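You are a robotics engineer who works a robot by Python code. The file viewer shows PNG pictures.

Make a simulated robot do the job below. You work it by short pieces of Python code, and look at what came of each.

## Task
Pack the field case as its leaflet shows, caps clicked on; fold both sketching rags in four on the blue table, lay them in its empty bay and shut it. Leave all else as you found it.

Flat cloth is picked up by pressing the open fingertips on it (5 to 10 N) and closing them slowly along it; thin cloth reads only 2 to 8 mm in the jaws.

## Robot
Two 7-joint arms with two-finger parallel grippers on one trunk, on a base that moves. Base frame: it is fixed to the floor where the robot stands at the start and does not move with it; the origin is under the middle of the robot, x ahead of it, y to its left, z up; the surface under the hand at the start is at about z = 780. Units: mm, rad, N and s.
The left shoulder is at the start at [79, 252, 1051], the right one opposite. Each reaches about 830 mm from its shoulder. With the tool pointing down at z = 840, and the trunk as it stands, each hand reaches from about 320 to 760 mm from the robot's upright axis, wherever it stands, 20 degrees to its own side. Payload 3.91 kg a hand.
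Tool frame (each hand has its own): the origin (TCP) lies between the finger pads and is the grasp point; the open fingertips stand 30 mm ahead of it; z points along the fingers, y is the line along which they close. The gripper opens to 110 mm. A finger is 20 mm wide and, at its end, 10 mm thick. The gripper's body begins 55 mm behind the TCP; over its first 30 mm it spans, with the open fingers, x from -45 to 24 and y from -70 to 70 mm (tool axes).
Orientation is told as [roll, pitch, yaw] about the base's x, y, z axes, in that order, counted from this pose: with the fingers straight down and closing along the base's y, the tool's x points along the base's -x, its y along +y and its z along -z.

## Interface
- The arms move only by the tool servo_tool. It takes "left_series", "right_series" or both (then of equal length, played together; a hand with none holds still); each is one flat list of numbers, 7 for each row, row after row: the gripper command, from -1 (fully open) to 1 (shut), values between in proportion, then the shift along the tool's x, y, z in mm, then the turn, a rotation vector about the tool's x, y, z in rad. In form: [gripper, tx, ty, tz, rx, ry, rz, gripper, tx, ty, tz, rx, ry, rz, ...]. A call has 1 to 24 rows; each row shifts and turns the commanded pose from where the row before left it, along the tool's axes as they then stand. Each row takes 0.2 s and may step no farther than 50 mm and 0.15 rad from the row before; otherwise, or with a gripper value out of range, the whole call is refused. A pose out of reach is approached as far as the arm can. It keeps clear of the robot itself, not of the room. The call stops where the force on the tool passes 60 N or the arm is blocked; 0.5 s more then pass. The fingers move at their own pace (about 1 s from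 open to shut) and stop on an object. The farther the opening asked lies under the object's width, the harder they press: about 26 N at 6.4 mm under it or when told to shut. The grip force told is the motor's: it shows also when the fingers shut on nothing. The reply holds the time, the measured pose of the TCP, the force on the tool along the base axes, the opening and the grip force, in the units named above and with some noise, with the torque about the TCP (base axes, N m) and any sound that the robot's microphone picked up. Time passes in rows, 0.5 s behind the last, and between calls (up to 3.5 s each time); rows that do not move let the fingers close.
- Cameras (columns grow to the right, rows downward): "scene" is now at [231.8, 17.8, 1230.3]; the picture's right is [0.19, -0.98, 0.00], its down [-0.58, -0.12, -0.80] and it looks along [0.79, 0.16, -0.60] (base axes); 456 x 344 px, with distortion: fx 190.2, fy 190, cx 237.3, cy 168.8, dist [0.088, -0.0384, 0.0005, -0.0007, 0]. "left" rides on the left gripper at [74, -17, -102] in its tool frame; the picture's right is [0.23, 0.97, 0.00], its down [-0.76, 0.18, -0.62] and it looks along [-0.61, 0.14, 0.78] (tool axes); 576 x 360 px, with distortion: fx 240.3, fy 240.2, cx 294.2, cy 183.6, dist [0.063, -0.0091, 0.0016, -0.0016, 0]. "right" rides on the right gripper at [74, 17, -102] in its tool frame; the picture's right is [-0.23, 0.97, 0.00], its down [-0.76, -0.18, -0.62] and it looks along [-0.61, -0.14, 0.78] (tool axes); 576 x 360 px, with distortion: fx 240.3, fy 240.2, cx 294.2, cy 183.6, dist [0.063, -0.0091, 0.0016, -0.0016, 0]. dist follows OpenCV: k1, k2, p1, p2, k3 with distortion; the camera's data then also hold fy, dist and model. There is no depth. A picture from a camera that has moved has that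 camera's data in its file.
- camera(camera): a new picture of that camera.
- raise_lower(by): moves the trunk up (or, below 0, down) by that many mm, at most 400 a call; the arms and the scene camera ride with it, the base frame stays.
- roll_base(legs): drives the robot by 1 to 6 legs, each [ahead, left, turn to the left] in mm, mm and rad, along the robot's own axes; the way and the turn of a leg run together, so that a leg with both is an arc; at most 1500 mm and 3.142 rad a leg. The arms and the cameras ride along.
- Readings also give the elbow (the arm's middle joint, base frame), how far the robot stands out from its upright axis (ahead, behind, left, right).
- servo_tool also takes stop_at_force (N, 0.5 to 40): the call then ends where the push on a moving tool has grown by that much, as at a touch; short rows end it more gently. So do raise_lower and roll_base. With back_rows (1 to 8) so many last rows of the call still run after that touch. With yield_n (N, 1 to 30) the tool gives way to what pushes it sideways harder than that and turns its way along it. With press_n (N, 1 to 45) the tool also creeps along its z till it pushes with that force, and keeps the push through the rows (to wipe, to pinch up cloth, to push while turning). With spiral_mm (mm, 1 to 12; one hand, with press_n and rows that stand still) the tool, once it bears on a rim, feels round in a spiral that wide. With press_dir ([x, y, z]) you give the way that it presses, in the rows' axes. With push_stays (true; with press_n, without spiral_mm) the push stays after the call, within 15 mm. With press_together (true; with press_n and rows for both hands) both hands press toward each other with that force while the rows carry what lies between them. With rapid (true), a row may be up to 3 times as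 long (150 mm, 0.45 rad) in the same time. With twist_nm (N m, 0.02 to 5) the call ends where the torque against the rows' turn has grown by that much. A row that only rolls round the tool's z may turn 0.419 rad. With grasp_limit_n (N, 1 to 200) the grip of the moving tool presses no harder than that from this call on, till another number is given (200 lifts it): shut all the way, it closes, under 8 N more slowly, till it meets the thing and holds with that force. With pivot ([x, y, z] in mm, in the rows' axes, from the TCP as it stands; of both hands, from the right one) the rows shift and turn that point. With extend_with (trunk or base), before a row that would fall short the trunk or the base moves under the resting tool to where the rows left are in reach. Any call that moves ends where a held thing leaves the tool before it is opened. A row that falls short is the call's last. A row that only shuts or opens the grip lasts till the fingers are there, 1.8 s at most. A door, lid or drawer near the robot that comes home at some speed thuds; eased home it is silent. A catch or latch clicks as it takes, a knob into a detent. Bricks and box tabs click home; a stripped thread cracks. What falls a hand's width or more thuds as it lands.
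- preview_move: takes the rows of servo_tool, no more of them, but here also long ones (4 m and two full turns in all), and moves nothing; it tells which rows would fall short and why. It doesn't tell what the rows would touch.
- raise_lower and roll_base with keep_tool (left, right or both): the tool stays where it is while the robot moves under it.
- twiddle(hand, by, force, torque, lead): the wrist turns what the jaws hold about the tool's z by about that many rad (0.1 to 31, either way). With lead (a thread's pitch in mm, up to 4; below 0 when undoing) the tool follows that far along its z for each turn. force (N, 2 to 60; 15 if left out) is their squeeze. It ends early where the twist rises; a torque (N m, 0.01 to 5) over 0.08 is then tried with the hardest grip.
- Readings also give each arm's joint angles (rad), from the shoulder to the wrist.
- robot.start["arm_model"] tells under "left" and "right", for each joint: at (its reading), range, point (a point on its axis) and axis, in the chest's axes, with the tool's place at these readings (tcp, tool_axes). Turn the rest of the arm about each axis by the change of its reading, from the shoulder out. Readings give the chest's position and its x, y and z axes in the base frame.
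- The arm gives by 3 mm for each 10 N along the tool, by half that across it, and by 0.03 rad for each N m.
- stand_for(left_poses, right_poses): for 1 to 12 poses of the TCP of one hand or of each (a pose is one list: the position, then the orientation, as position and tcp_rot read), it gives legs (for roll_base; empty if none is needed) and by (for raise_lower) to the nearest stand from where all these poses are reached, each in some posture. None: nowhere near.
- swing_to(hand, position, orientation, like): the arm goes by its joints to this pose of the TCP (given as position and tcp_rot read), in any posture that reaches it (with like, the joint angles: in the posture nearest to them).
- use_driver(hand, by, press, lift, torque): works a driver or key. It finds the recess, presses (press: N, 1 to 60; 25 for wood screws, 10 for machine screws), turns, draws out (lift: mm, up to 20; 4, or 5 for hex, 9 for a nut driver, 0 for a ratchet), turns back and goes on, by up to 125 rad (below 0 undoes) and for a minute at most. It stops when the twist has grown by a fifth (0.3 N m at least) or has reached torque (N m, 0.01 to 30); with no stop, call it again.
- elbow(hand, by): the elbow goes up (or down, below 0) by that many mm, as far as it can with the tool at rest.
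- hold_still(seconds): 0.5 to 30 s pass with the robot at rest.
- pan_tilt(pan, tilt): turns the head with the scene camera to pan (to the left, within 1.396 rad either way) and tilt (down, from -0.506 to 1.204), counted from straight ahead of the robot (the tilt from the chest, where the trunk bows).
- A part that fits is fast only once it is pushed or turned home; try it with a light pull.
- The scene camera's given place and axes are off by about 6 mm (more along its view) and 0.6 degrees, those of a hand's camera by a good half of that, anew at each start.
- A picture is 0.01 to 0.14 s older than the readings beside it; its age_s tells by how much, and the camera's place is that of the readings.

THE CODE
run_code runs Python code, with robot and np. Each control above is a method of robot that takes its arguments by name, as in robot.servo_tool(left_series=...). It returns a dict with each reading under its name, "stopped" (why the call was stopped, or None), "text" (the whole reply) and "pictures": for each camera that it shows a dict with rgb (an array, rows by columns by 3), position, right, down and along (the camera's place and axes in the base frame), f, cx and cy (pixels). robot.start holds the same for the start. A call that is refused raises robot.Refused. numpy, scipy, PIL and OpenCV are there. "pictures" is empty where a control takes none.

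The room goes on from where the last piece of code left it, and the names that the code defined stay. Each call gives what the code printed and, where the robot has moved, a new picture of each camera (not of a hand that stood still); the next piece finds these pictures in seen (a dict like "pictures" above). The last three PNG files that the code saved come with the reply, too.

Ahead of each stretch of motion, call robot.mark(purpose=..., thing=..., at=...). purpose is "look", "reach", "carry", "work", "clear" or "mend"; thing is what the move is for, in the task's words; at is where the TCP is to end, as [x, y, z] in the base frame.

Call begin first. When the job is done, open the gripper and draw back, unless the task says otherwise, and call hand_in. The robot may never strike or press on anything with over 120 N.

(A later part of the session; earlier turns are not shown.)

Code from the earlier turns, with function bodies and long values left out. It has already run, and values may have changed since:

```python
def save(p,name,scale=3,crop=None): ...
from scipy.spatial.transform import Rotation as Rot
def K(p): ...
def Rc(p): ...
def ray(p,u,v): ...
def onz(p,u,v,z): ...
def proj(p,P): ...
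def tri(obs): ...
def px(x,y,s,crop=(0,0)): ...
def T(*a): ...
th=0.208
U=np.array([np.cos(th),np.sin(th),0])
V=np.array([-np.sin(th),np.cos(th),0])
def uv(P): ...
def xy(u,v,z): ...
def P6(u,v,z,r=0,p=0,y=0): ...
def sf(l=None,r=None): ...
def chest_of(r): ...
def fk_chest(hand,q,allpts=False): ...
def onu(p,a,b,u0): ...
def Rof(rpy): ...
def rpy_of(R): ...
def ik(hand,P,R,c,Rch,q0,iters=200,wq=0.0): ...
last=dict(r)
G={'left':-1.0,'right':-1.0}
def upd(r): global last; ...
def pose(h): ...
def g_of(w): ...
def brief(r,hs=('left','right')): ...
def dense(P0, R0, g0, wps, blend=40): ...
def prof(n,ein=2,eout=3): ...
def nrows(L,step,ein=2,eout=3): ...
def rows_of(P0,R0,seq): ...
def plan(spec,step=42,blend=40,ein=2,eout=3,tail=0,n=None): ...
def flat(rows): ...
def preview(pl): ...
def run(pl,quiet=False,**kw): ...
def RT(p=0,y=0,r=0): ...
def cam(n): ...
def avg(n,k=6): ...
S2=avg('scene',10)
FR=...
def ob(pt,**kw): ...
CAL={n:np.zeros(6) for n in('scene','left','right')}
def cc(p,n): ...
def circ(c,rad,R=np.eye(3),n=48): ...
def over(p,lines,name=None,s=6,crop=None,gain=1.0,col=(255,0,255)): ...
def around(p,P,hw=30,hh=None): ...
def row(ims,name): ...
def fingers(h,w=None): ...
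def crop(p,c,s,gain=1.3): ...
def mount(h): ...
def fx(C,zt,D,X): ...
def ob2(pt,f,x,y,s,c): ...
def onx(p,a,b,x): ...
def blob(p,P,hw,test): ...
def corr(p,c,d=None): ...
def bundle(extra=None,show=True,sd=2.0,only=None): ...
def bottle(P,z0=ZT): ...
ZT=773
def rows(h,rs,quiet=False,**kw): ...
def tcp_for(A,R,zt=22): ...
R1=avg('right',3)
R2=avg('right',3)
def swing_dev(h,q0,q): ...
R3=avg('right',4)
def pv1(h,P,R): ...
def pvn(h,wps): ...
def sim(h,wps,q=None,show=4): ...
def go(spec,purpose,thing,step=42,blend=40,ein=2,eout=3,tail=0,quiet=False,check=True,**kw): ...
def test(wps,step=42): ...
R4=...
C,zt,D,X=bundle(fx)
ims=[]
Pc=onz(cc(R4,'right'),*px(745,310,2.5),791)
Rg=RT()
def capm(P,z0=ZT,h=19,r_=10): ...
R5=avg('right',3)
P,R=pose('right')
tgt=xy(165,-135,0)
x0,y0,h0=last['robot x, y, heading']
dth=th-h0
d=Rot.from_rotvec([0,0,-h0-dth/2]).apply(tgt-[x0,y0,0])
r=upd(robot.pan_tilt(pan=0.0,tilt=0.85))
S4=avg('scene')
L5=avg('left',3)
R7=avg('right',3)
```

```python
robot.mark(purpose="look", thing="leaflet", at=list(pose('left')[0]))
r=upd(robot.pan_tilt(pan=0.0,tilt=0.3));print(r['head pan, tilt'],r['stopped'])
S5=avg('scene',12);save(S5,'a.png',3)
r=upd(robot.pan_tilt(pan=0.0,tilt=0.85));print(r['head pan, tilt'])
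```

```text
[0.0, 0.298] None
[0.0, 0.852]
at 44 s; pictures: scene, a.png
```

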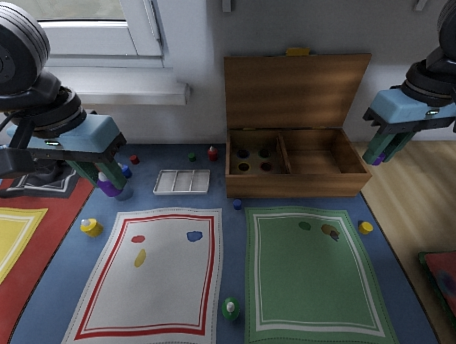

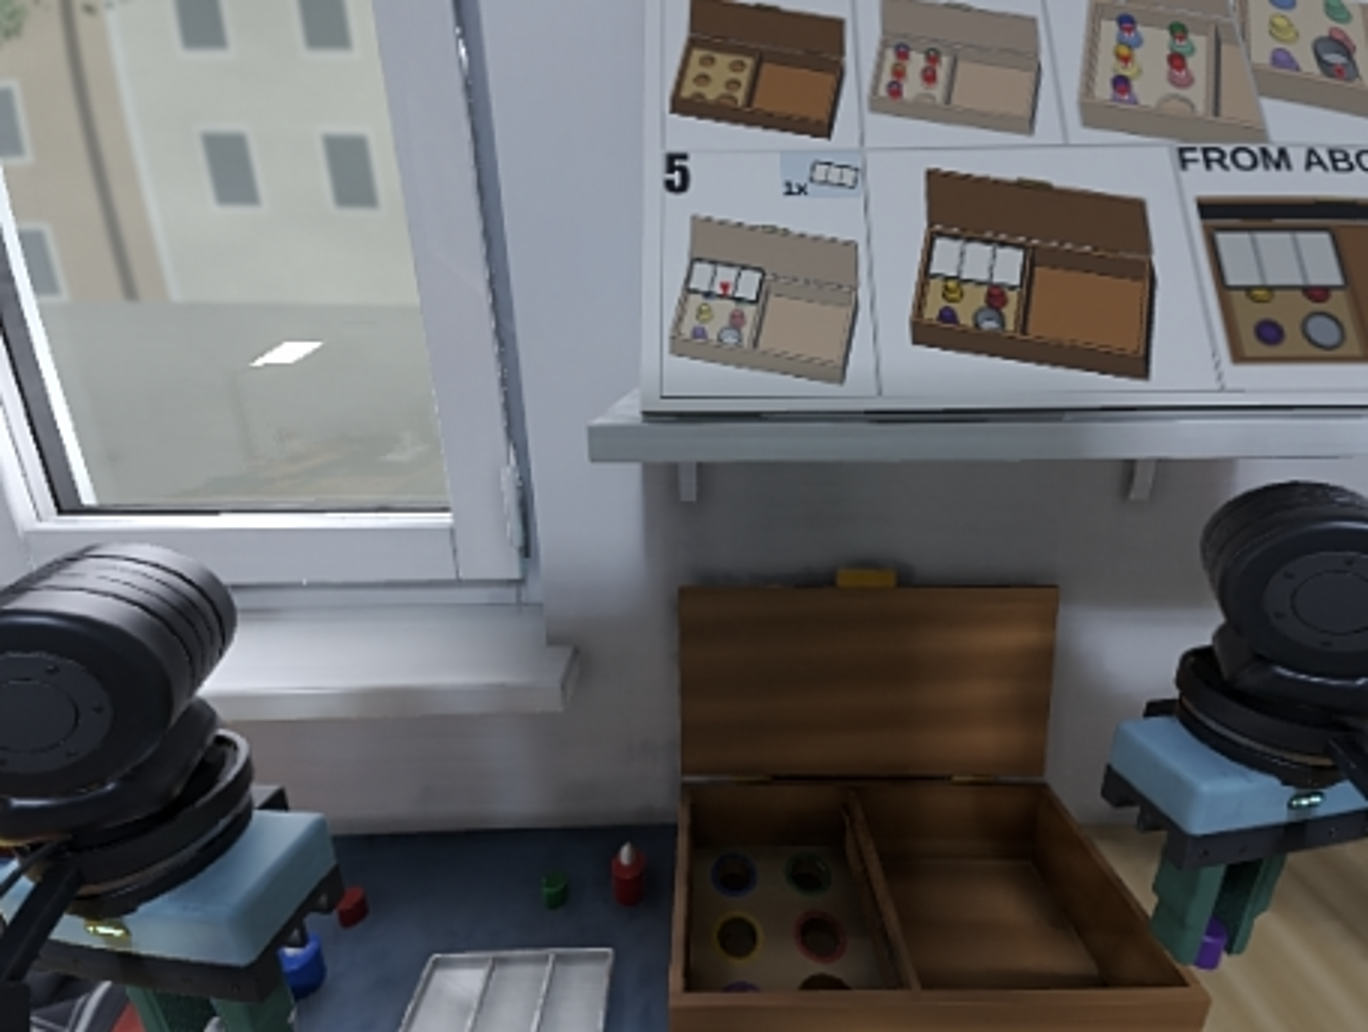

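```python
crop(S5,(280,0,456,130),8,1.2).save('a.png')
FR.update(S4=(S4,'scene'),S5=(S5,'scene'),L5=(L5,'left'),R7=(R7,'right'),S2=(S2,'scene'))
ob('t_wBL',S4=(353,637),L5=(872,268));ob('t_wBR',S4=(666,624),L5=(293,203));ob('t_gBL',S4=(735,623),L5=(140,185),R7=(1363,92));ob('t_gBR',S4=(1040,630),R7=(731,140))
ob('t_red',S4=(415,716),L5=(736,68));ob('t_blue',S4=(584,708));ob('t_yst',S4=(421,773));ob('t_gst',S4=(914,677));ob('t_yBR',S4=(144,625),L5=(1209,335))
ob('t_cFL',S4=(682,593),L5=(288,269));ob('t_cFR',R7=(661,239));ob('cFL',S4=(676,531),L5=(135,380),S5=(669,1003));ob('cFR',S4=(1116,527),R7=(641,336),S5=(1211,1000))
ob('wblue',S4=(730,461),S5=(733,873),R7=(1208,458),S2=(626,1016));ob('wgreen',S4=(794,459),S5=(808,873),L5=(127,506),S2=(690,998))
ob('wyellow',S4=(731,500),S5=(737,937),R7=(1252,378));ob('wred',S4=(799,499),S5=(820,935),L5=(71,429))
ob('yellow',S4=(248,664),L5=(1010,202));ob('green',S4=(690,925));ob('red',S4=(635,438),S5=(628,844));ob('gcap',S4=(574,464),S5=(554,880));ob('rcap',S4=(399,472),S5=(349,896))
ob('bcap',S4=(712,606),L5=(159,212));ob('ycap',S4=(1101,680))
ob('lidL',S0=(773,293),S1=(671,438),S4=(673,171),S5=(679,589),S2=(573,741));ob('lidR',S0=(1080,286),S1=(934,423),S4=(1114,161),S5=(1058,588),S2=(844,708))
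ob('tabL',S0=(904,277),S4=(863,144),S5=(838,570),S1=(786,420));ob('tabR',S0=(951,276),S4=(929,143),S5=(895,570),S1=(827,419))
ob('shelfLb',S0=(778,127),S5=(589,461),S1=(654,313),S2=(556,633))
ob('sillb',S0=(684,391),S4=(556,313),S5=(564,708),S1=(590,531))
ob('cBL',S0=(766,450),S4=(681,392),S5=(681,786),S3=(637,24));ob('cBR',S0=(1033,445),S4=(1028,385),S5=(1047,783),S1=(924,560))
ob('trFL',S4=(459,574),S3=(471,247),S0=(601,589));ob('trFR',S4=(625,573),S3=(622,227),L5=(402,323),S0=(733,587));ob('trBR',S4=(632,508),S5=(614,949),L5=(436,452),S3=(611,173));ob('trBL',S4=(481,511),L5=(694,474),S5=(432,954),S3=(466,187))
C,zt,D,X=bundle(fx)
```

```text
cost 219.58811751973025 n 688 zt 774.0699455638927
scene [1.6 1.6 8.5 0.6 2.2 3.3]
left [-1.  -1.9  7.  -4.  -1.3 -5.1]
right [-1.5 -2.1 -0.1 -3.4 -1.6  2.5]
{'S0': array([-0.8, -0. ,  0.3,  1.3, -0.5, -1.2]), 'S3': array([-0.3,  0.1,  0.8, -0.9, -2.6,  0.2]), 'S1': array([-0.2,  0.3, -0. , -0.5,  0.2, -0.2]), 'L0': array([-3.8, -0.7,  0.5,  1.9, -0.4,  1.8]), 'L1': array([ 0.1, -0.5,  0. ,  1. , -0. ,  1. ]), 'L2': array([-0.9,  0.3,  0. , -0.8, -4.9,  2.2]), 'R0': array([-2.4,  0.7, -0.6, -0.1,  4.6,  4.7]), 'L3': array([ 2.1, -1.1,  0.5, -5.1,  2.8,  2.8]), 'R1': array([-0.4,  0.6,  0.6, -2.9,  0.8, -7. ]), 'R2': array([-0.1, -1.1,  0.9, -0.9,  1.6, -4.4]), 'R3': array([ 0.1, -1.9, -0.5, -0.5, -1.1, -2.5]), 'R4': array([ 0.7,  4.3,  0.7,  3.8, -0.7,  1.8]), 'S4': array([ 2.2,  0.3,  0.3, -0.1,  0.7, -0.8]), 'S5': array([ 1.6, -0.5, -1.3, -0.2,  0.5,  1.3]), 'L5': array([ 0.6, -0.4,  0.2, -4.2, -2.1, -2.1]), 'R7': array([-2.3, -0.5, -1.4,  6.8, -7.4,  3.6]), 'S2': array([-0.2,  0. , -0.5, -0.4,  1.6,  0.5])}
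bcap [ 644.5 -137.1  792.1] [0.7, 0.4, 0.5, 0.2, 0.3, 0.6, 0.2]
blue [754.  180.1 818.9] [0.2, 0.1, 0.5, 0.4]
cBL [ 840.  -108.6  862.6] [0.4, 0.2, 0.1, 0.3]
cBR [ 858.8 -444.3  852.1] [0.8, 0.5, 0.0, 0.1]
cFL [ 673.9 -110.6  860.5] [0.7, 0.2, 0.7, 1.5, 1.2, 2.4, 0.7]
cFR [ 677.7 -443.2  856.6] [0.6, 0.3, 0.3, 0.5, 1.0, 0.7]
cup [687.3 158.6 821.4] [0.5, 0.3, 0.4, 0.6]
gcap [813.9   2.3 790.7] [0.2, 0.5, 0.1, 0.4, 0.3, 0.2]
green [ 437.7 -124.2  826.4] [0.4, 0.8, 0.9, 0.4, 0.8, 0.5, 0.7, 2.1]
lidL [ 877.5 -108.6 1037.3] [0.3, 0.2, 0.4, 0.2, 0.4]
lidR [ 879.9 -437.8 1037.2] [0.0, 0.1, 0.2, 0.1, 0.4]
pcap [ 464.6 -420.7  791.2] [1.0, 0.7, 0.4, 0.3, 0.6, 0.3, 0.0]
purple [506.4 186.2 825.4] [0.3, 0.2, 0.0, 0.2, 0.6, 0.2]
rcap [803.1 170.1 791.8] [0.1, 0.2, 0.1, 0.2]
red [820.9 -62.3 820.3] [1.0, 0.1, 0.4, 0.2, 0.2]
shelfLb [ 675.   -80.6 1197.1] [0.3, 0.2, 0.1, 0.0]
sillb [841.6  -8.7 942.7] [0.3, 0.7, 0.4, 0.2]
t_blue [569.9 -39.5 773.8] [0.2, 0.2, 0.4, 0.2, 0.1, 0.2, 0.3]
t_cFL [ 670.4 -109.7  773.9] [0.5, 0.6, 0.4, 0.1, 0.3, 0.3, 0.3, 0.5]
t_cFR [ 672.6 -441.3  774.3] [2.1, 0.4, 0.2, 1.1, 1.4, 1.0]
t_gBL [ 641.8 -155.3  773.8] [0.4, 0.6, 0.6, 0.2, 0.3, 0.2, 0.2, 0.5, 0.3, 0.5]
t_gBR [ 633.5 -405.5  774.3] [0.8, 0.7, 0.7, 0.7, 0.7, 0.3, 0.7, 0.4, 0.1]
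t_gFL [ 389.6 -145.9  774. ] [0.2, 0.5, 0.1, 0.5, 0.1, 0.8]
t_gFR [ 382.7 -395.8  774.3] [0.4, 0.4, 0.4, 0.2, 0.1, 0.1]
t_gst [ 592.8 -294.4  773.7] [0.1, 0.3, 0.6, 0.5, 0.2, 0.2, 0.6, 0.3]
t_red [566.2  82.8 773.9] [0.3, 0.2, 0.0, 0.6, 0.3, 0.3, 0.2, 0.2, 0.5, 0.4]
t_wBL [632.7 153.3 774.7] [0.3, 0.2, 0.2, 0.5, 0.8, 0.4, 0.4, 0.1, 0.6]
t_wBR [639.3 -96.8 773.9] [0.4, 0.5, 0.4, 0.3, 0.3, 0.5, 0.6, 0.4]
t_wFL [379.7 149.3 774. ] [0.5, 0.4, 0.1, 0.3, 0.3]
t_wFR [ 386.2 -101.2  774.2] [0.4, 0.3, 0.4, 0.2, 0.3]
t_yBR [646.6 321.4 774.2] [0.2, 0.1, 0.2, 0.4, 0.3, 0.3, 0.3, 0.3]
t_yFR [392.8 316.5 774.1] [0.4, 0.4, 0.1, 0.1]
t_yst [526.2  64.6 774.1] [0.3, 0.1, 0.3, 0.7, 0.0, 0.4, 0.1, 0.7]
tabL [ 892.2 -251.6 1048.4] [0.1, 0.3, 0.4, 0.2]
tabR [ 890.6 -301.3 1048.6] [0.2, 0.2, 0.3, 0.6]
trBL [758.8  82.3 785.3] [0.4, 0.3, 0.3, 0.9]
trBR [762.2 -59.4 782.7] [0.1, 0.4, 0.6, 0.5]
trFL [687.2  83.3 781.3] [0.3, 0.2, 0.1]
trFR [685.3 -60.3 783. ] [0.2, 0.5, 0.1, 0.2]
wblue [ 813.2 -155.5  795.5] [0.2, 0.4, 0.2, 0.2, 0.4, 0.8, 0.3]
wgreen [ 810.8 -219.9  798.2] [0.2, 0.4, 0.3, 0.6, 0.4, 0.5, 0.1]
wred [ 758.7 -220.5  797.9] [0.2, 0.5, 0.4]
wyellow [ 760.4 -155.9  795.2] [0.1, 0.1, 0.0]
ycap [ 584.7 -423.4  791.5] [0.5, 0.5, 0.8, 0.6, 0.1, 0.4, 0.5]
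yellow [587.6 182.  824.8] [0.8, 0.2, 1.1, 0.8, 1.2, 1.3, 0.9, 0.9]
at 44 s; pictures: a.png
```

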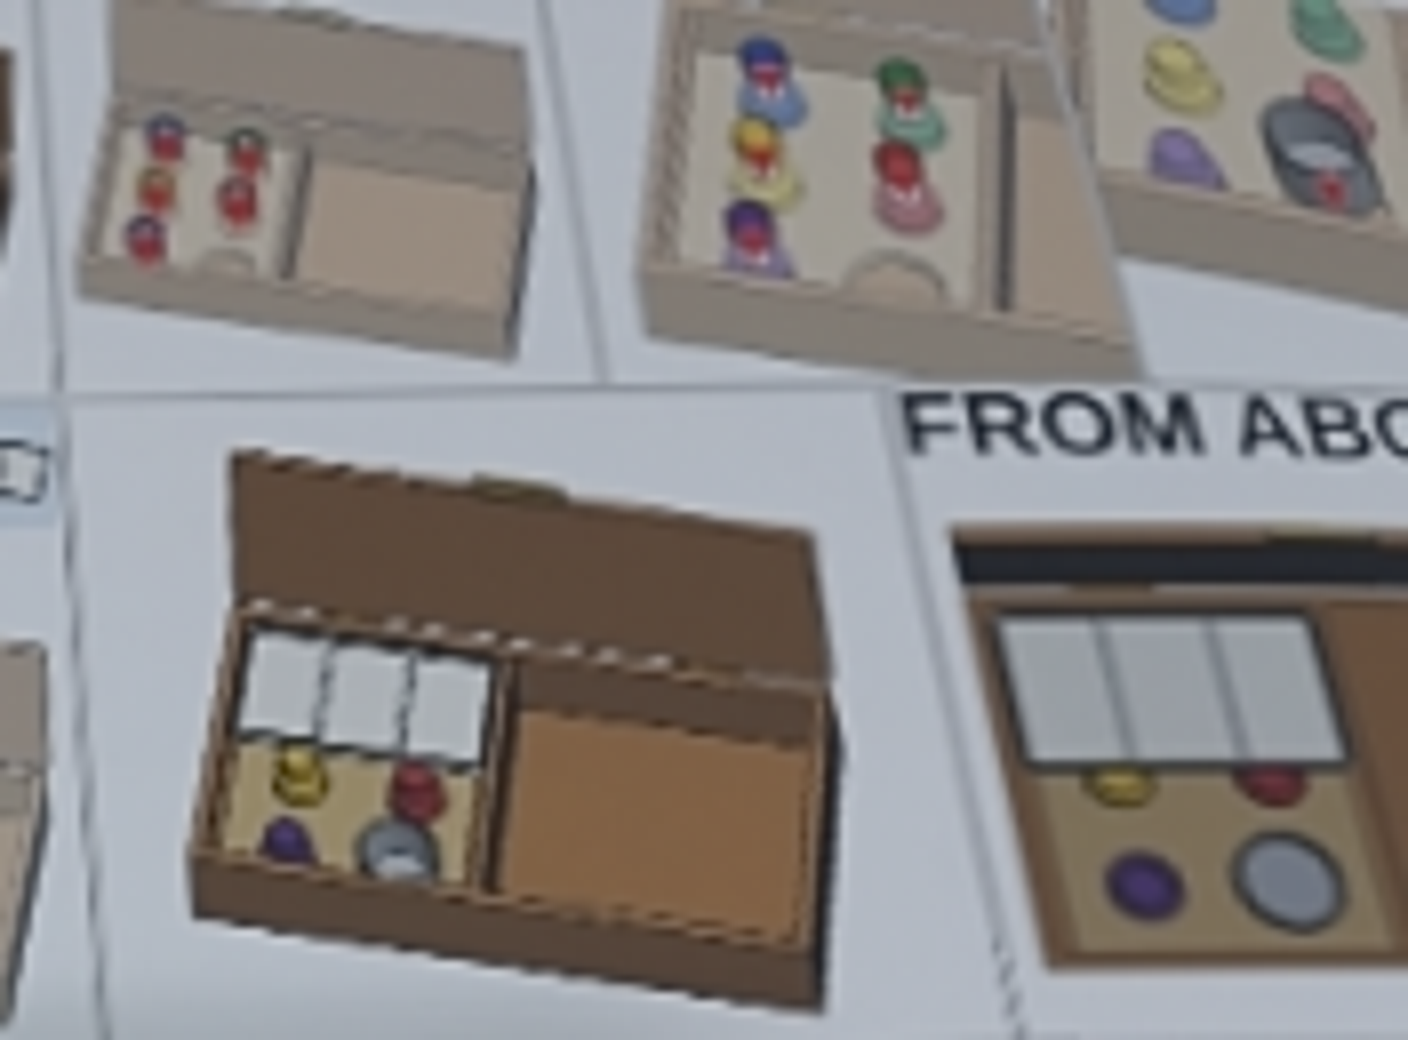

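```python
CAL.update({n:C[n].copy() for n in C})
r=go({'left':[(xy(640,-20,932),RT(),None),(xy(712,-155,928),RT(),None)]},'carry','purple bottle')
L6=avg('left',6)
over(cc(L6,'left'),[circ(xy(u,v,797),16) for u in (707,760,813) for v in(-155.5,-220)],'a.png',4,(120,0,460,250),1.8)
```

```text
t=46.5 stopped=None
 left uvz=[ 711.4 -155.1  928.4] rot=[-0.002, -0.003, -0.002] F=[-0.1, 0.0, -0.3] w=27.7 gf=14.8 q=[2.29, 0.1, -1.57, 1.31, 1.7, -1.62, 1.21]
 left joints allow a turn about the tool's z of: [4.189, -1.745]
at 47 s; pictures: scene, left, a.png
```

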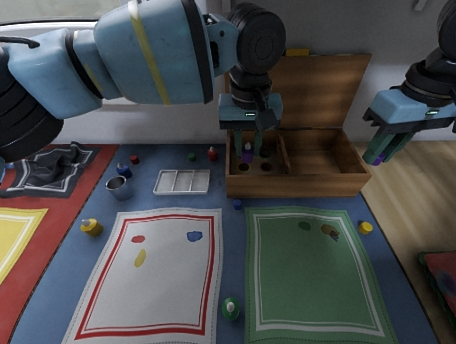

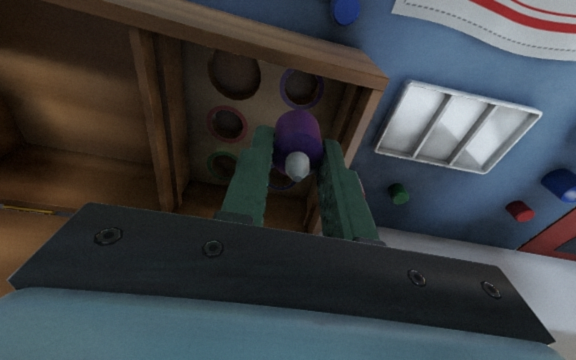

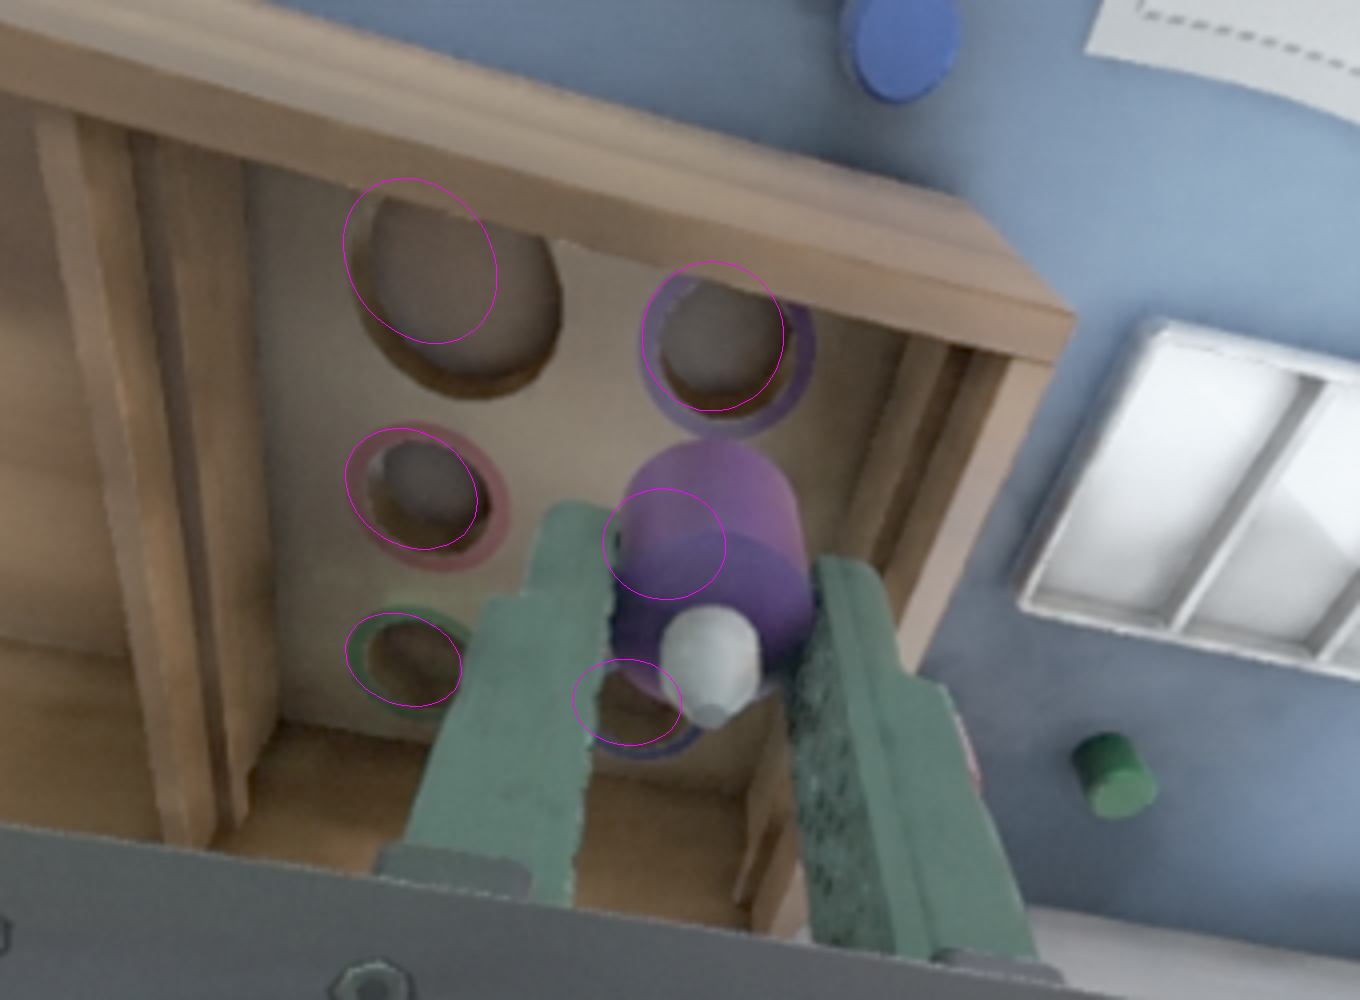

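```python
from scipy.ndimage import map_coordinates
from scipy.optimize import minimize
def samp(p,P):
    q=proj(p,P);a=np.asarray(p['rgb'],float)
    return np.stack([map_coordinates(a[...,k],[q[:,1],q[:,0]],order=1,mode='nearest') for k in range(3)],1)
def edge_score(p,c,rad,R=np.eye(3),arc=(0,360),d=0.7,n=60):
    a=np.radians(np.linspace(arc[0],arc[1],n,endpoint=False));e=(R@np.array([np.cos(a),np.sin(a),0*a])).T
    A=samp(p,c+e*(rad-d));B=samp(p,c+e*(rad+d));return np.sqrt(np.linalg.norm(np.log(A+8)-np.log(B+8),axis=1)).mean()
RU=np.array([U,V,[0,0,1]]).T
def fitcirc(p,c0,rads,arc=(0,360),rng=5,fit_r=False,R=None):
    R=RU if R is None else R
    f=lambda x:-sum(edge_score(p,np.array(c0)+R@[x[0],x[1],0],r_+(x[2] if fit_r else 0),R,arc) for r_ in rads)
    g=np.arange(-rng,rng+.01,1.0);x=min(([a,b,0] for a in g for b in g),key=f)
    s=minimize(f,x,method='Nelder-Mead',options=dict(initial_simplex=np.array(x)+np.r_[np.zeros((1,3)),np.eye(3)*.6],xatol=.05,fatol=1e-4))
    return np.array(c0)+R@[s.x[0],s.x[1],0],s.x[2] if fit_r else 0,-s.fun
q=cc(L6,'left');W={}
for n,(u,v,rad,arc) in dict(purple=(708,-152,20,(-130,130)),red=(762,-214,20,(0,360)),green=(813,-215,20,(130,360)),cup=(710,-212,23,(-130,130))).items():
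    c_,dr,sc=fitcirc(q,xy(u,v,797),[rad],arc,3,True);print(n,uv(c_),rad+dr,sc);W[n]=(c_,rad+dr)
for n in('purple','red'):
    c_,dr,sc=fitcirc(q,W[n][0],[15.5],(-110,110),1,True);print(n,uv(c_),15.5+dr,sc)
P,R=pose('left')
def bottle_t(P,R,o):
    Rb=R@np.diag([1,-1,-1]) if np.ndim(o)==1 else None
    base=P+R@np.array(o,float)
    return [circ([base[0],base[1],base[2]+h],r_) for h,r_ in((0,14.5),(31,14.5),(36,6.5),(44,6.5),(52,2.2))]
tip=onz(q,*px(709,715,4,(120,0)),P[2]+3);print('tip in tool',R.T@(tip-P))
over(q,[circ(c_,r_) for c_,r_ in W.values()]+[circ(W['purple'][0],15.5),circ(W['red'][0],15.5)]+bottle([*tip[:2]],P[2]-49),'a.png',7,(190,35,370,195),1.8)
for n,(x,y,z) in dict(wall_in=(1013,360,858),wall_out=(1053,362,858),wall_in2=(897,645,858),ledge_in=(950,345,843),ledge_w=(978,352,843),ledge_foot=(908,335,797),div_r=(35,112,858),div_l=(78,118,858),rl_w=(130,130,843),rl_in=(158,138,843),rl_foot=(243,160,797),back=(280,722,797),backL=(748,795,797),corner=(1076,316,858)).items():
    print(n,uv(onz(q,*px(x,y,4,(120,0)),z)))
```

```text
purple [ 708.9 -151.9  797. ] 20.112198731027476 0.6487109596503501
red [ 761.5 -215.7  797. ] 20.147962134171316 0.5942798923334751
green [ 813.5 -215.7  797. ] 19.845510973016353 0.6167455153163605
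cup [ 711.2 -212.   797. ] 22.694632509946857 1.0550014454143803
purple [ 708.5 -151.9  797. ] 15.252333325356993 0.9206101729810161
red [ 761.5 -215.7  797. ] 14.839694168131311 0.8605061722864941
tip in tool [ 0.9 -0.8 -3. ]
wall_in [ 681.  -110.7  858. ]
wall_out [ 679.9 -104.1  858. ]
wall_in2 [ 738.9 -109.1  858. ]
ledge_in [ 684.7 -117.2  843. ]
ledge_w [ 684.7 -111.8  843. ]
ledge_foot [ 695.9 -113.   797. ]
div_r [ 682.8 -260.7  858. ]
div_l [ 682. -255.  858.]
rl_w [ 685.3 -255.   843. ]
rl_in [ 685.4 -251.   843. ]
rl_foot [ 696.3 -255.1  797. ]
back [ 843.8 -254.5  797. ]
backL [ 839.9 -111.4  797. ]
corner [ 672.5 -103.9  858. ]
at 47 s; pictures: a.png
```

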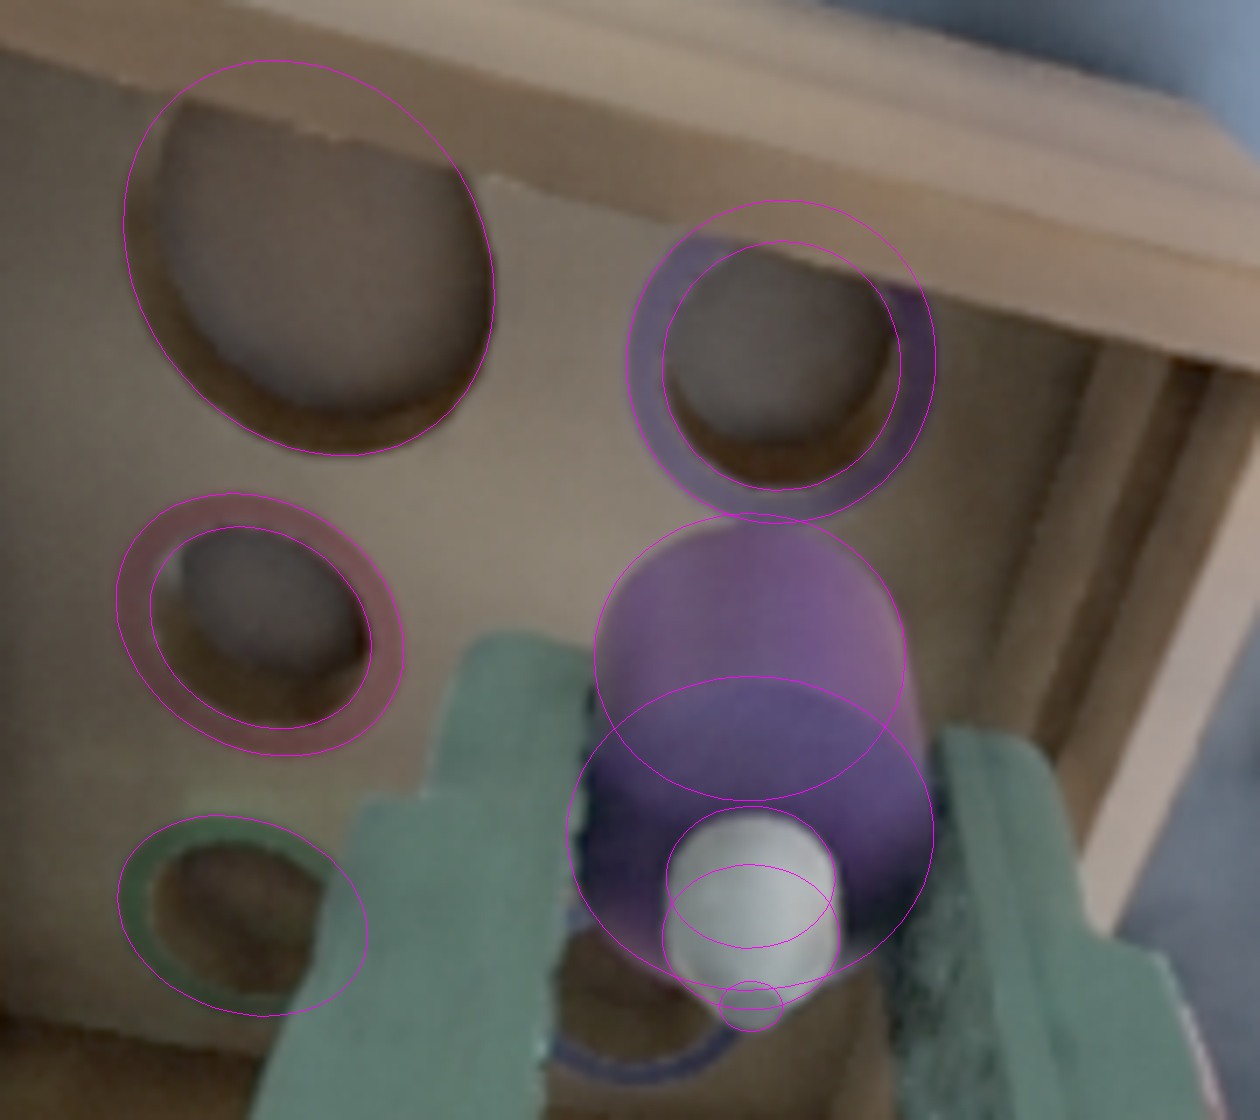

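```python
off=np.array([0.8,-0.5,0]);Wp=W['purple'][0]
Tp=Wp-RT()@off
r=go({'left':[([Tp[0],Tp[1],890],RT(),None),([Tp[0],Tp[1],858],RT(),None)]},'carry','purple bottle',step=22)
L7=avg('left',5);q=cc(L7,'left');P,R=pose('left')
over(q,[circ(c_,r_) for c_,r_ in W.values()]+[circ(W['purple'][0],15.3)]+bottle((P+R@off)[:2],P[2]-49)[:1],'a.png',6,(160,50,380,230),2.0)
```

```text
t=48.0 stopped=None
 left uvz=[ 710.4 -151.5  857.9] rot=[0.0, 0.006, -0.002] F=[0.4, -0.1, 0.1] w=27.7 gf=14.7 q=[2.19, 0.12, -1.64, 1.34, 1.63, -1.52, 1.22]
 left joints allow a turn about the tool's z of: [4.189, -1.745]
at 48 s; pictures: scene, left, a.png
```

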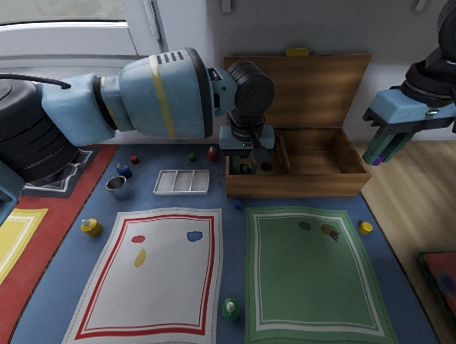

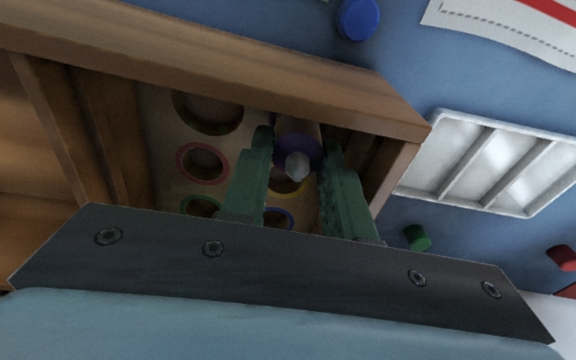

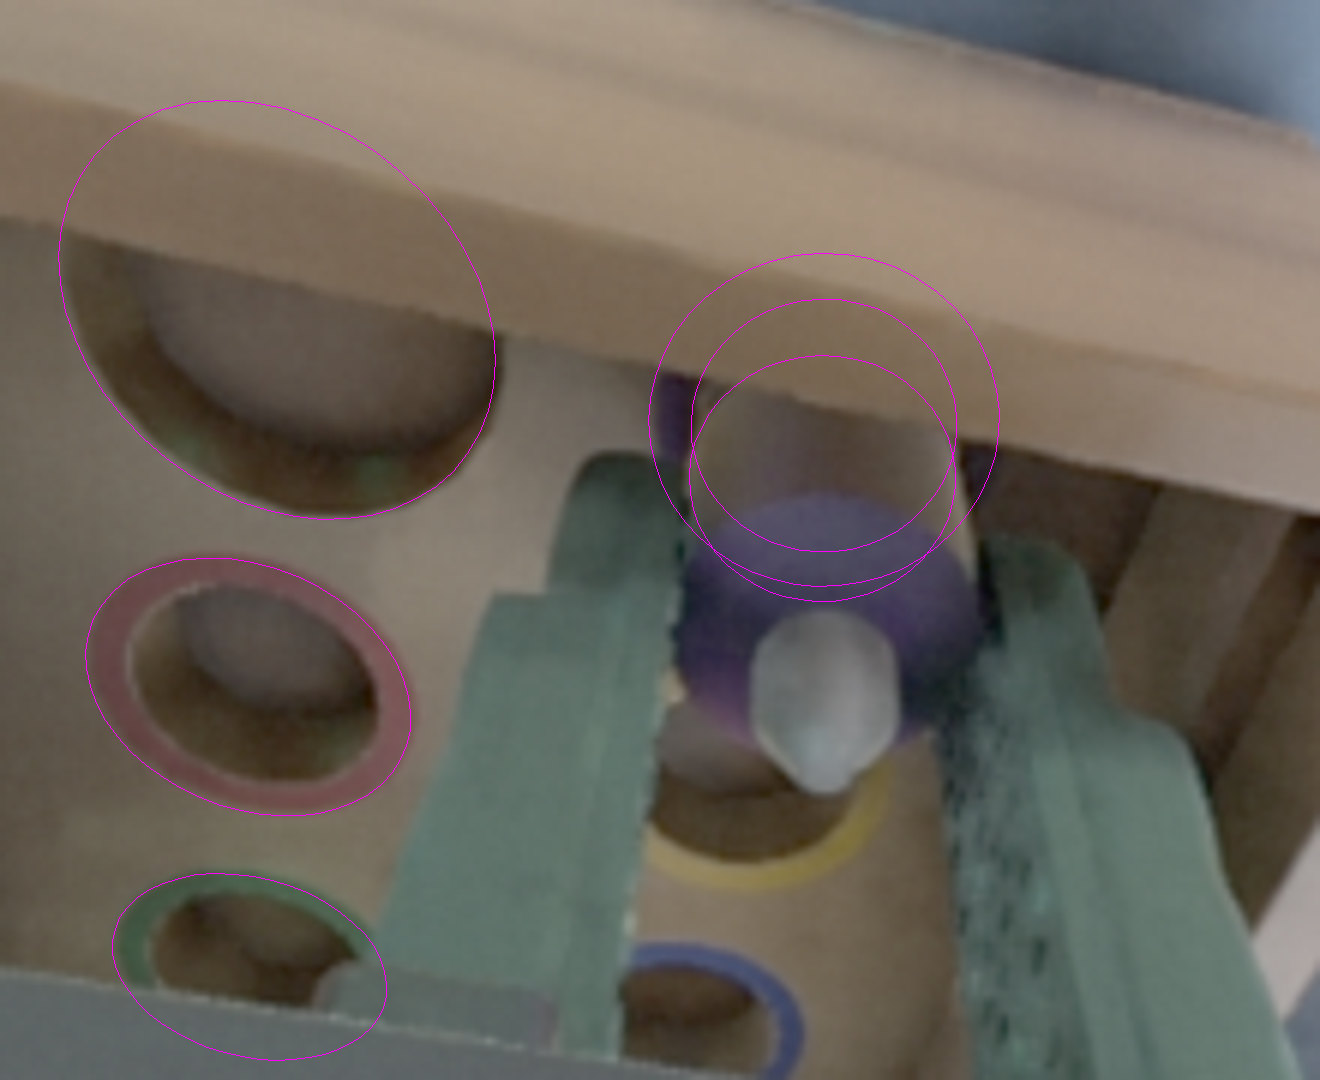

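```python
def down(h,P1,R=None,step=4,force=4,quiet=False,**kw):
    P,R0_=pose(h);R=R0_ if R is None else R;n=max(1,min(24,int(np.ceil(np.linalg.norm(np.array(P1)-P)/step))))
    seq=[(P+(np.array(P1)-P)*(i+1)/n,R,G[h]) for i in range(n)]
    return rows(h,rows_of(P,R0_,seq),quiet,stop_at_force=force,**kw)
robot.mark(purpose="carry", thing="purple bottle", at=[Tp[0],Tp[1],829])
r=down('left',[Tp[0],Tp[1]+0.3,822],RT())
```

```text
t=50.3 stopped=stopped in row 9 (left hand): the force on the tool changed by as much as was asked; the commanded pose now lies on the row's line, as far along as the tool got
 left uvz=[ 709.4 -151.5  829.8] rot=[0.002, -0.003, 0.005] F=[0.5, -0.2, 0.3] w=27.7 gf=14.9 q=[2.14, 0.12, -1.66, 1.35, 1.58, -1.48, 1.24]
 left joints allow a turn about the tool's z of: [4.189, -1.745] | stopped in row 9 (left hand): the force on the tool changed by as much as was asked; the commanded pose now lies on the row's line, as far along as the tool got
at 50 s; pictures: scene, left
```

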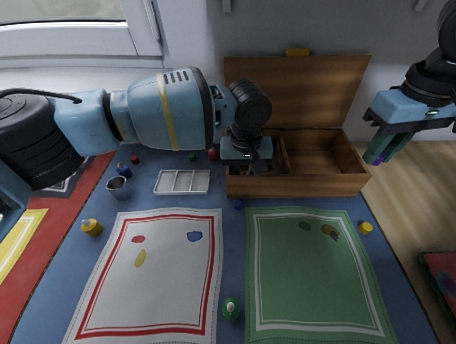

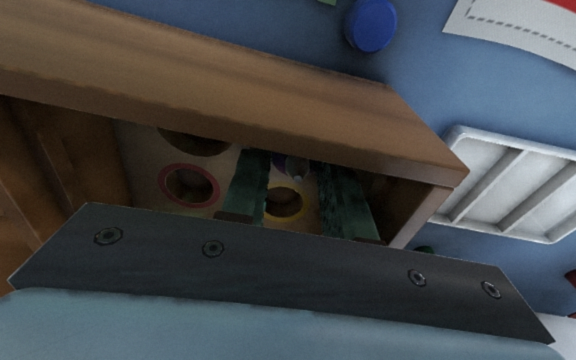

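```python
robot.mark(purpose="clear", thing="purple bottle", at=list(pose('left')[0]+[0,0,70]))
r=rows('left',[[g_of(35),0,0,0,0,0,0]])
P,R=pose('left');Pb=X['green'].copy()
for yw in (-0.3,-0.6,-0.9):
  for pt in (-0.25,-0.3):
    Rg=RT(pt,yw);Tg=tcp_for([Pb[0],Pb[1],773+28],Rg)
    sp={'left':[(P+[0,0,85],None,None),(xy(620,-135,905),RT(pt/2,yw/3),g_of(48)),(Tg+[0,0,45],Rg,None),(Tg,Rg,None)]}
    print(yw,pt,preview(plan(sp))[:200])
```

```text
t=50.9 stopped=None
 left uvz=[ 708.9 -151.1  829.5] rot=[0.002, -0.004, 0.007] F=[-0.2, -0.3, 0.0] w=34.9 gf=0.0 q=[2.14, 0.12, -1.66, 1.35, 1.58, -1.49, 1.24]
 left joints allow a turn about the tool's z of: [4.189, -1.745]
-0.3 -0.25 left hand would fall short: row 10, 11 (row 10: the arm would meet the robot's body; short by 6.0 mm and 0.0 rad; another posture of the arm reaches the last pose; with extend_with the robot looks for
-0.3 -0.3 left hand would fall short: row 10, 11 (row 10: the arm would meet the robot's body; short by 15.0 mm and 0.017 rad; another posture of the arm reaches the last pose; with extend_with the robot looks 
-0.6 -0.25 left hand would fall short: row 11 (row 11: the arm would meet the robot's body; short by 14.0 mm and 0.017 rad; another posture of the arm reaches the last pose; with extend_with the robot looks for 
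-0.6 -0.3 left hand would fall short: row 10, 11 (row 10: the arm would meet the robot's body; short by 6.0 mm and 0.017 rad; the last pose is in reach with the trunk moved by 50.0 mm; with extend_with the robo
-0.9 -0.25 every row is in reach
-0.9 -0.3 left hand would fall short: row 12 (row 12: joint 4 at its end (1 is at the shoulder); short by 20.0 mm and 0.035 rad; the last pose is in reach with the trunk moved by 50.0 mm; with extend_with the r
at 51 s; pictures: scene, left
```

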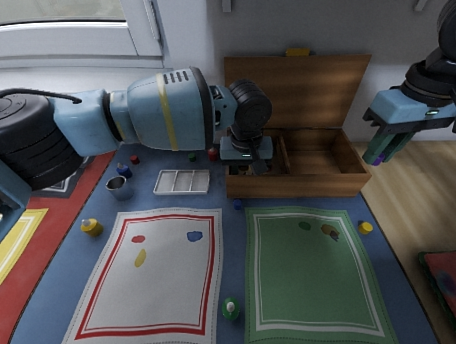

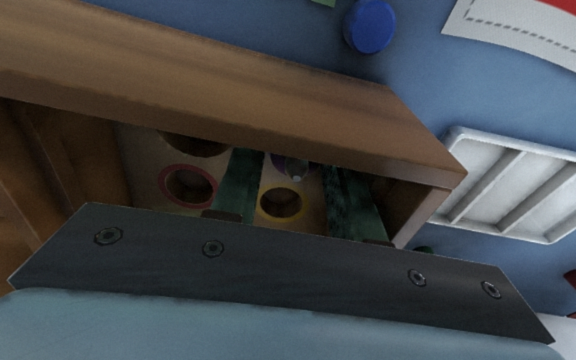

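```python
def pvn(h,wps):
    P0,R0_=pose(h);return robot.preview_move(**{h+'_series':flat(rows_of(P0,R0_,[(np.array(P,float),R,G[h]) for P,R in wps]))})['text']
Wg=W['green'][0]
for pt in (-0.18,-0.21,-0.24):
  for yw in (-0.6,-0.8,-1.0):
    Rg=RT(pt,yw);Tg=tcp_for([Pb[0]-4,Pb[1]+3,773+26],Rg);Rw=RT(pt,-0.05);Tw=tcp_for([Wg[0],Wg[1],781+28],Rw)
    print(pt,yw,pvn('left',[(P+[0,0,85],R),(xy(620,-135,905),RT(pt/2,yw/3)),(Tg+[0,0,45],Rg),(Tg,Rg),(Tg+[0,0,45],Rg),(xy(620,-180,925),RT(pt,yw/3)),(Tw+[0,0,90],Rw),(Tw,Rw)])[:120])
```

```text
-0.18 -0.6 left hand would fall short: row 3, 5, 7, 8 (row 3: the arm would meet the robot's body; short by 6.0 mm and 0.017 rad; a
-0.18 -0.8 left hand would fall short: row 7 (row 7: the arm would meet the robot's body; short by 9.0 mm and 0.017 rad; another po
-0.18 -1.0 left hand would fall short: row 7, 8 (row 7: the arm would meet the robot's body; short by 9.0 mm and 0.017 rad; another
-0.21 -0.6 left hand would fall short: row 3, 5, 7 (row 3: the arm would meet the robot's body; short by 11.0 mm and 0.017 rad; ano
-0.21 -0.8 left hand would fall short: row 3, 5, 7 (row 3: the arm would meet the robot's body; short by 5.0 mm and 0.017 rad; anot
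-0.21 -1.0 left hand would fall short: row 7 (row 7: the arm would meet the robot's body; short by 5.0 mm and 0.0 rad; another post
-0.24 -0.6 left hand would fall short: row 3, 5 (row 3: the arm would meet the robot's body; short by 15.0 mm and 0.035 rad; anothe
-0.24 -0.8 left hand would fall short: row 3, 5 (row 3: the arm would meet the robot's body; short by 9.0 mm and 0.017 rad; another
-0.24 -1.0 every row is in reach
at 54 s; pictures: scene
```

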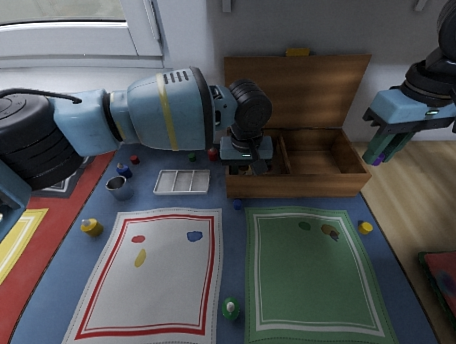

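```python
P,R=pose('left');Rg=RT(-0.25,-1.0);Tg=tcp_for([Pb[0],Pb[1],773+28],Rg)
r=go({'left':[(P+[0,0,85],None,None),(xy(620,-135,905),RT(-0.12,-0.35),g_of(50)),(Tg+[0,0,42],Rg,None)]},'reach','green bottle')
L8=avg('left',4);q=cc(L8,'left');S6=avg('scene',4)
over(q,bottle(Pb,773)+fingers('left'),'a.png',6,(190,20,400,200),1.5);crop(S6,(200,110,310,210),8,1.8).save('b.png')
```

```text
t=60.9 stopped=None
 left uvz=[ 434.8 -118.6  864.4] rot=[0.0, -0.251, -1.005] F=[0.0, 0.3, 0.1] w=48.9 gf=0.0 q=[2.21, 0.29, -1.62, 2.51, 1.34, -1.42, 1.25]
 left joints allow a turn about the tool's z of: [4.363, -1.745]
at 61 s; pictures: scene, left, a.png, b.png
```

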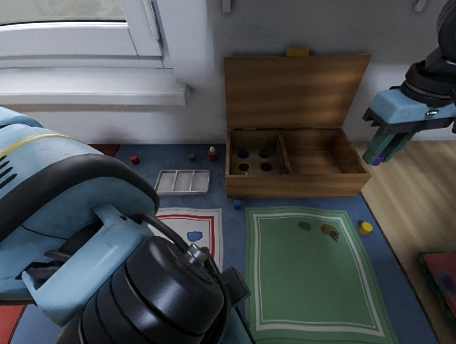

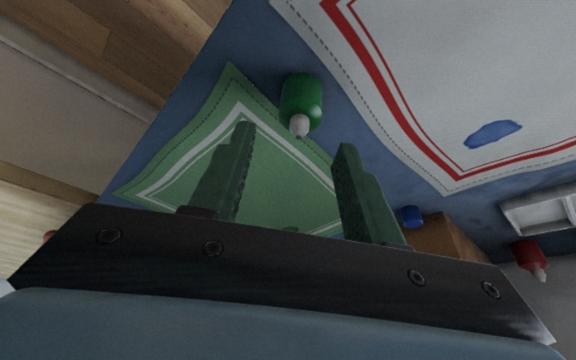

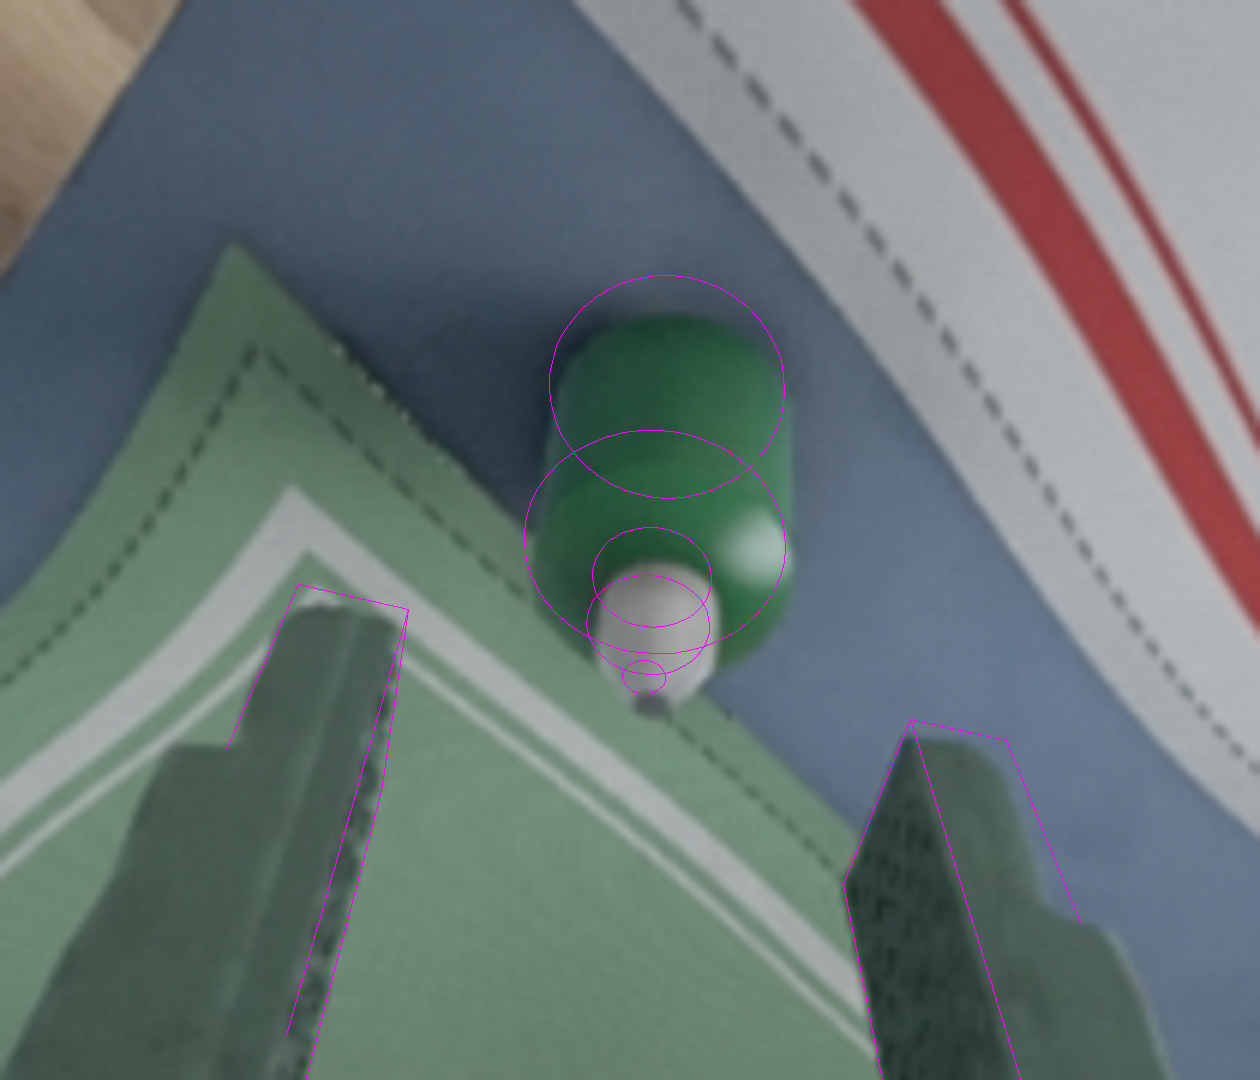

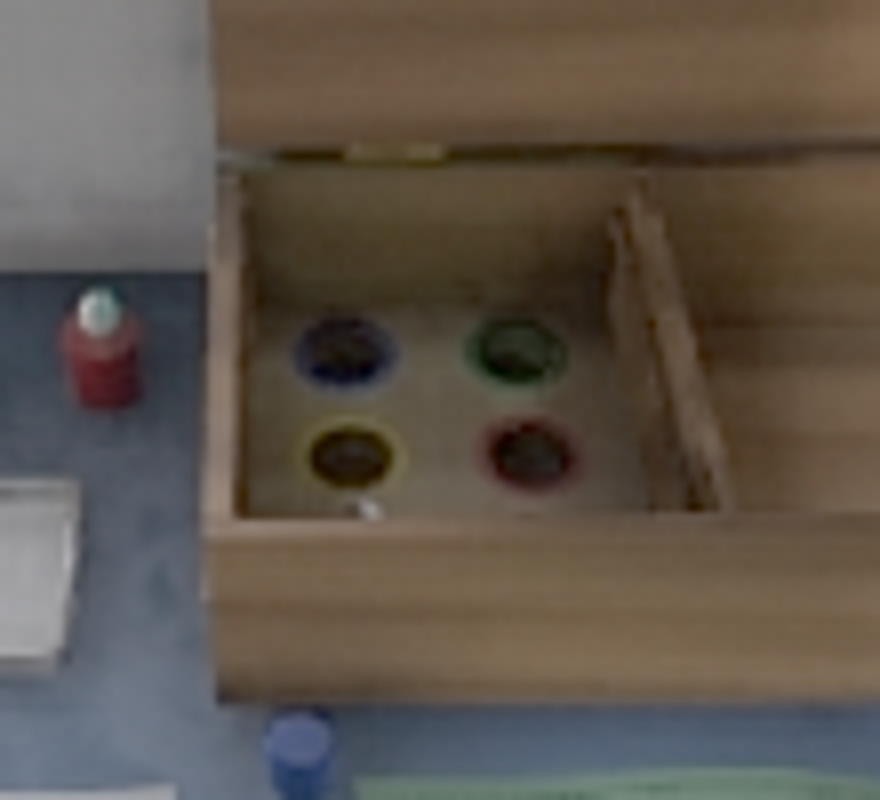

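```python
Pb=onz(q,*px(650,704,6,(190,20)),825.5);print(uv(Pb))
Tg=tcp_for([Pb[0],Pb[1],773+28],Rg)
r=go({'left':[(Tg+[0,0,22],Rg,None),(Tg,Rg,None)]},'reach','green bottle',step=20)
r=rows('left',[[1,0,0,0,0,0,0]],grasp_limit_n=15)
assert 25<last['left_width']<31
Pk,Rk=pose('left')
L9=avg('left',3)
# the held bottle: base centre and axis in the tool frame
HB=Rk.T@(np.array([Pb[0],Pb[1],773])-Pk);HA=Rk.T@np.array([0,0,1.]);print(HB,HA*100)
def held(h,o,ax,prof_=((0,14.2),(31,14.2),(36,6.5),(44,6.5),(52,2.2))):
    P,R=pose(h);a=R@ax;e1=np.cross(a,R[:,1]);e1/=np.linalg.norm(e1);M=np.array([e1,np.cross(a,e1),a]).T
    return [circ(P+R@o+a*h_,r_,M) for h_,r_ in prof_]
im1=over(cc(L9,'left'),held('left',HB,HA),None,6,(240,70,360,210),1.6)
Rw=RT(-0.25,-0.03);Tw=np.array([Wg[0],Wg[1],781])-Rw@HB;print(uv(Tw))
r=go({'left':[(Tg+[0,0,40],Rg,None),(xy(600,-175,925),RT(-0.25,-0.3),None),(Tw-U*25+[0,0,92],Rw,None)]},'carry','green bottle')
L10=avg('left',5)
im2=over(cc(L10,'left'),held('left',HB,HA)+[circ(c_,r_) for c_,r_ in W.values()],None,5,(200,20,420,210),2.0)
row([im1,im2],'a.png')
```

```text
[ 440.4 -126.   825.5]
t=61.9 stopped=None
 left uvz=[ 437.7 -121.3  822.8] rot=[0.0, -0.25, -0.997] F=[0.0, 0.0, 0.6] w=48.9 gf=0.0 q=[2.12, 0.28, -1.73, 2.48, 1.18, -1.4, 1.25]
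 left joints allow a turn about the tool's z of: [4.538, -2.094]
t=63.4 stopped=None
 left uvz=[ 437.6 -121.2  822.6] rot=[0.0, -0.25, -0.995] F=[-0.2, 0.1, 0.5] w=27.9 gf=14.6 q=[2.12, 0.28, -1.73, 2.48, 1.18, -1.4, 1.25]
 left joints allow a turn about the tool's z of: [4.538, -2.094]
[ 6.9 -0.3 49.4] [-24.7  -0.  -96.9]
[ 808.  -215.3  830.6]
t=66.6 stopped=None
 left uvz=[ 783.2 -215.9  922.6] rot=[0.002, -0.244, -0.039] F=[0.0, -0.2, -0.4] w=27.9 gf=14.7 q=[2.28, -0.13, -1.59, 0.95, 1.48, -1.5, 1.05]
 left joints allow a turn about the tool's z of: [4.014, -1.92]
at 67 s; pictures: scene, left, a.png
```

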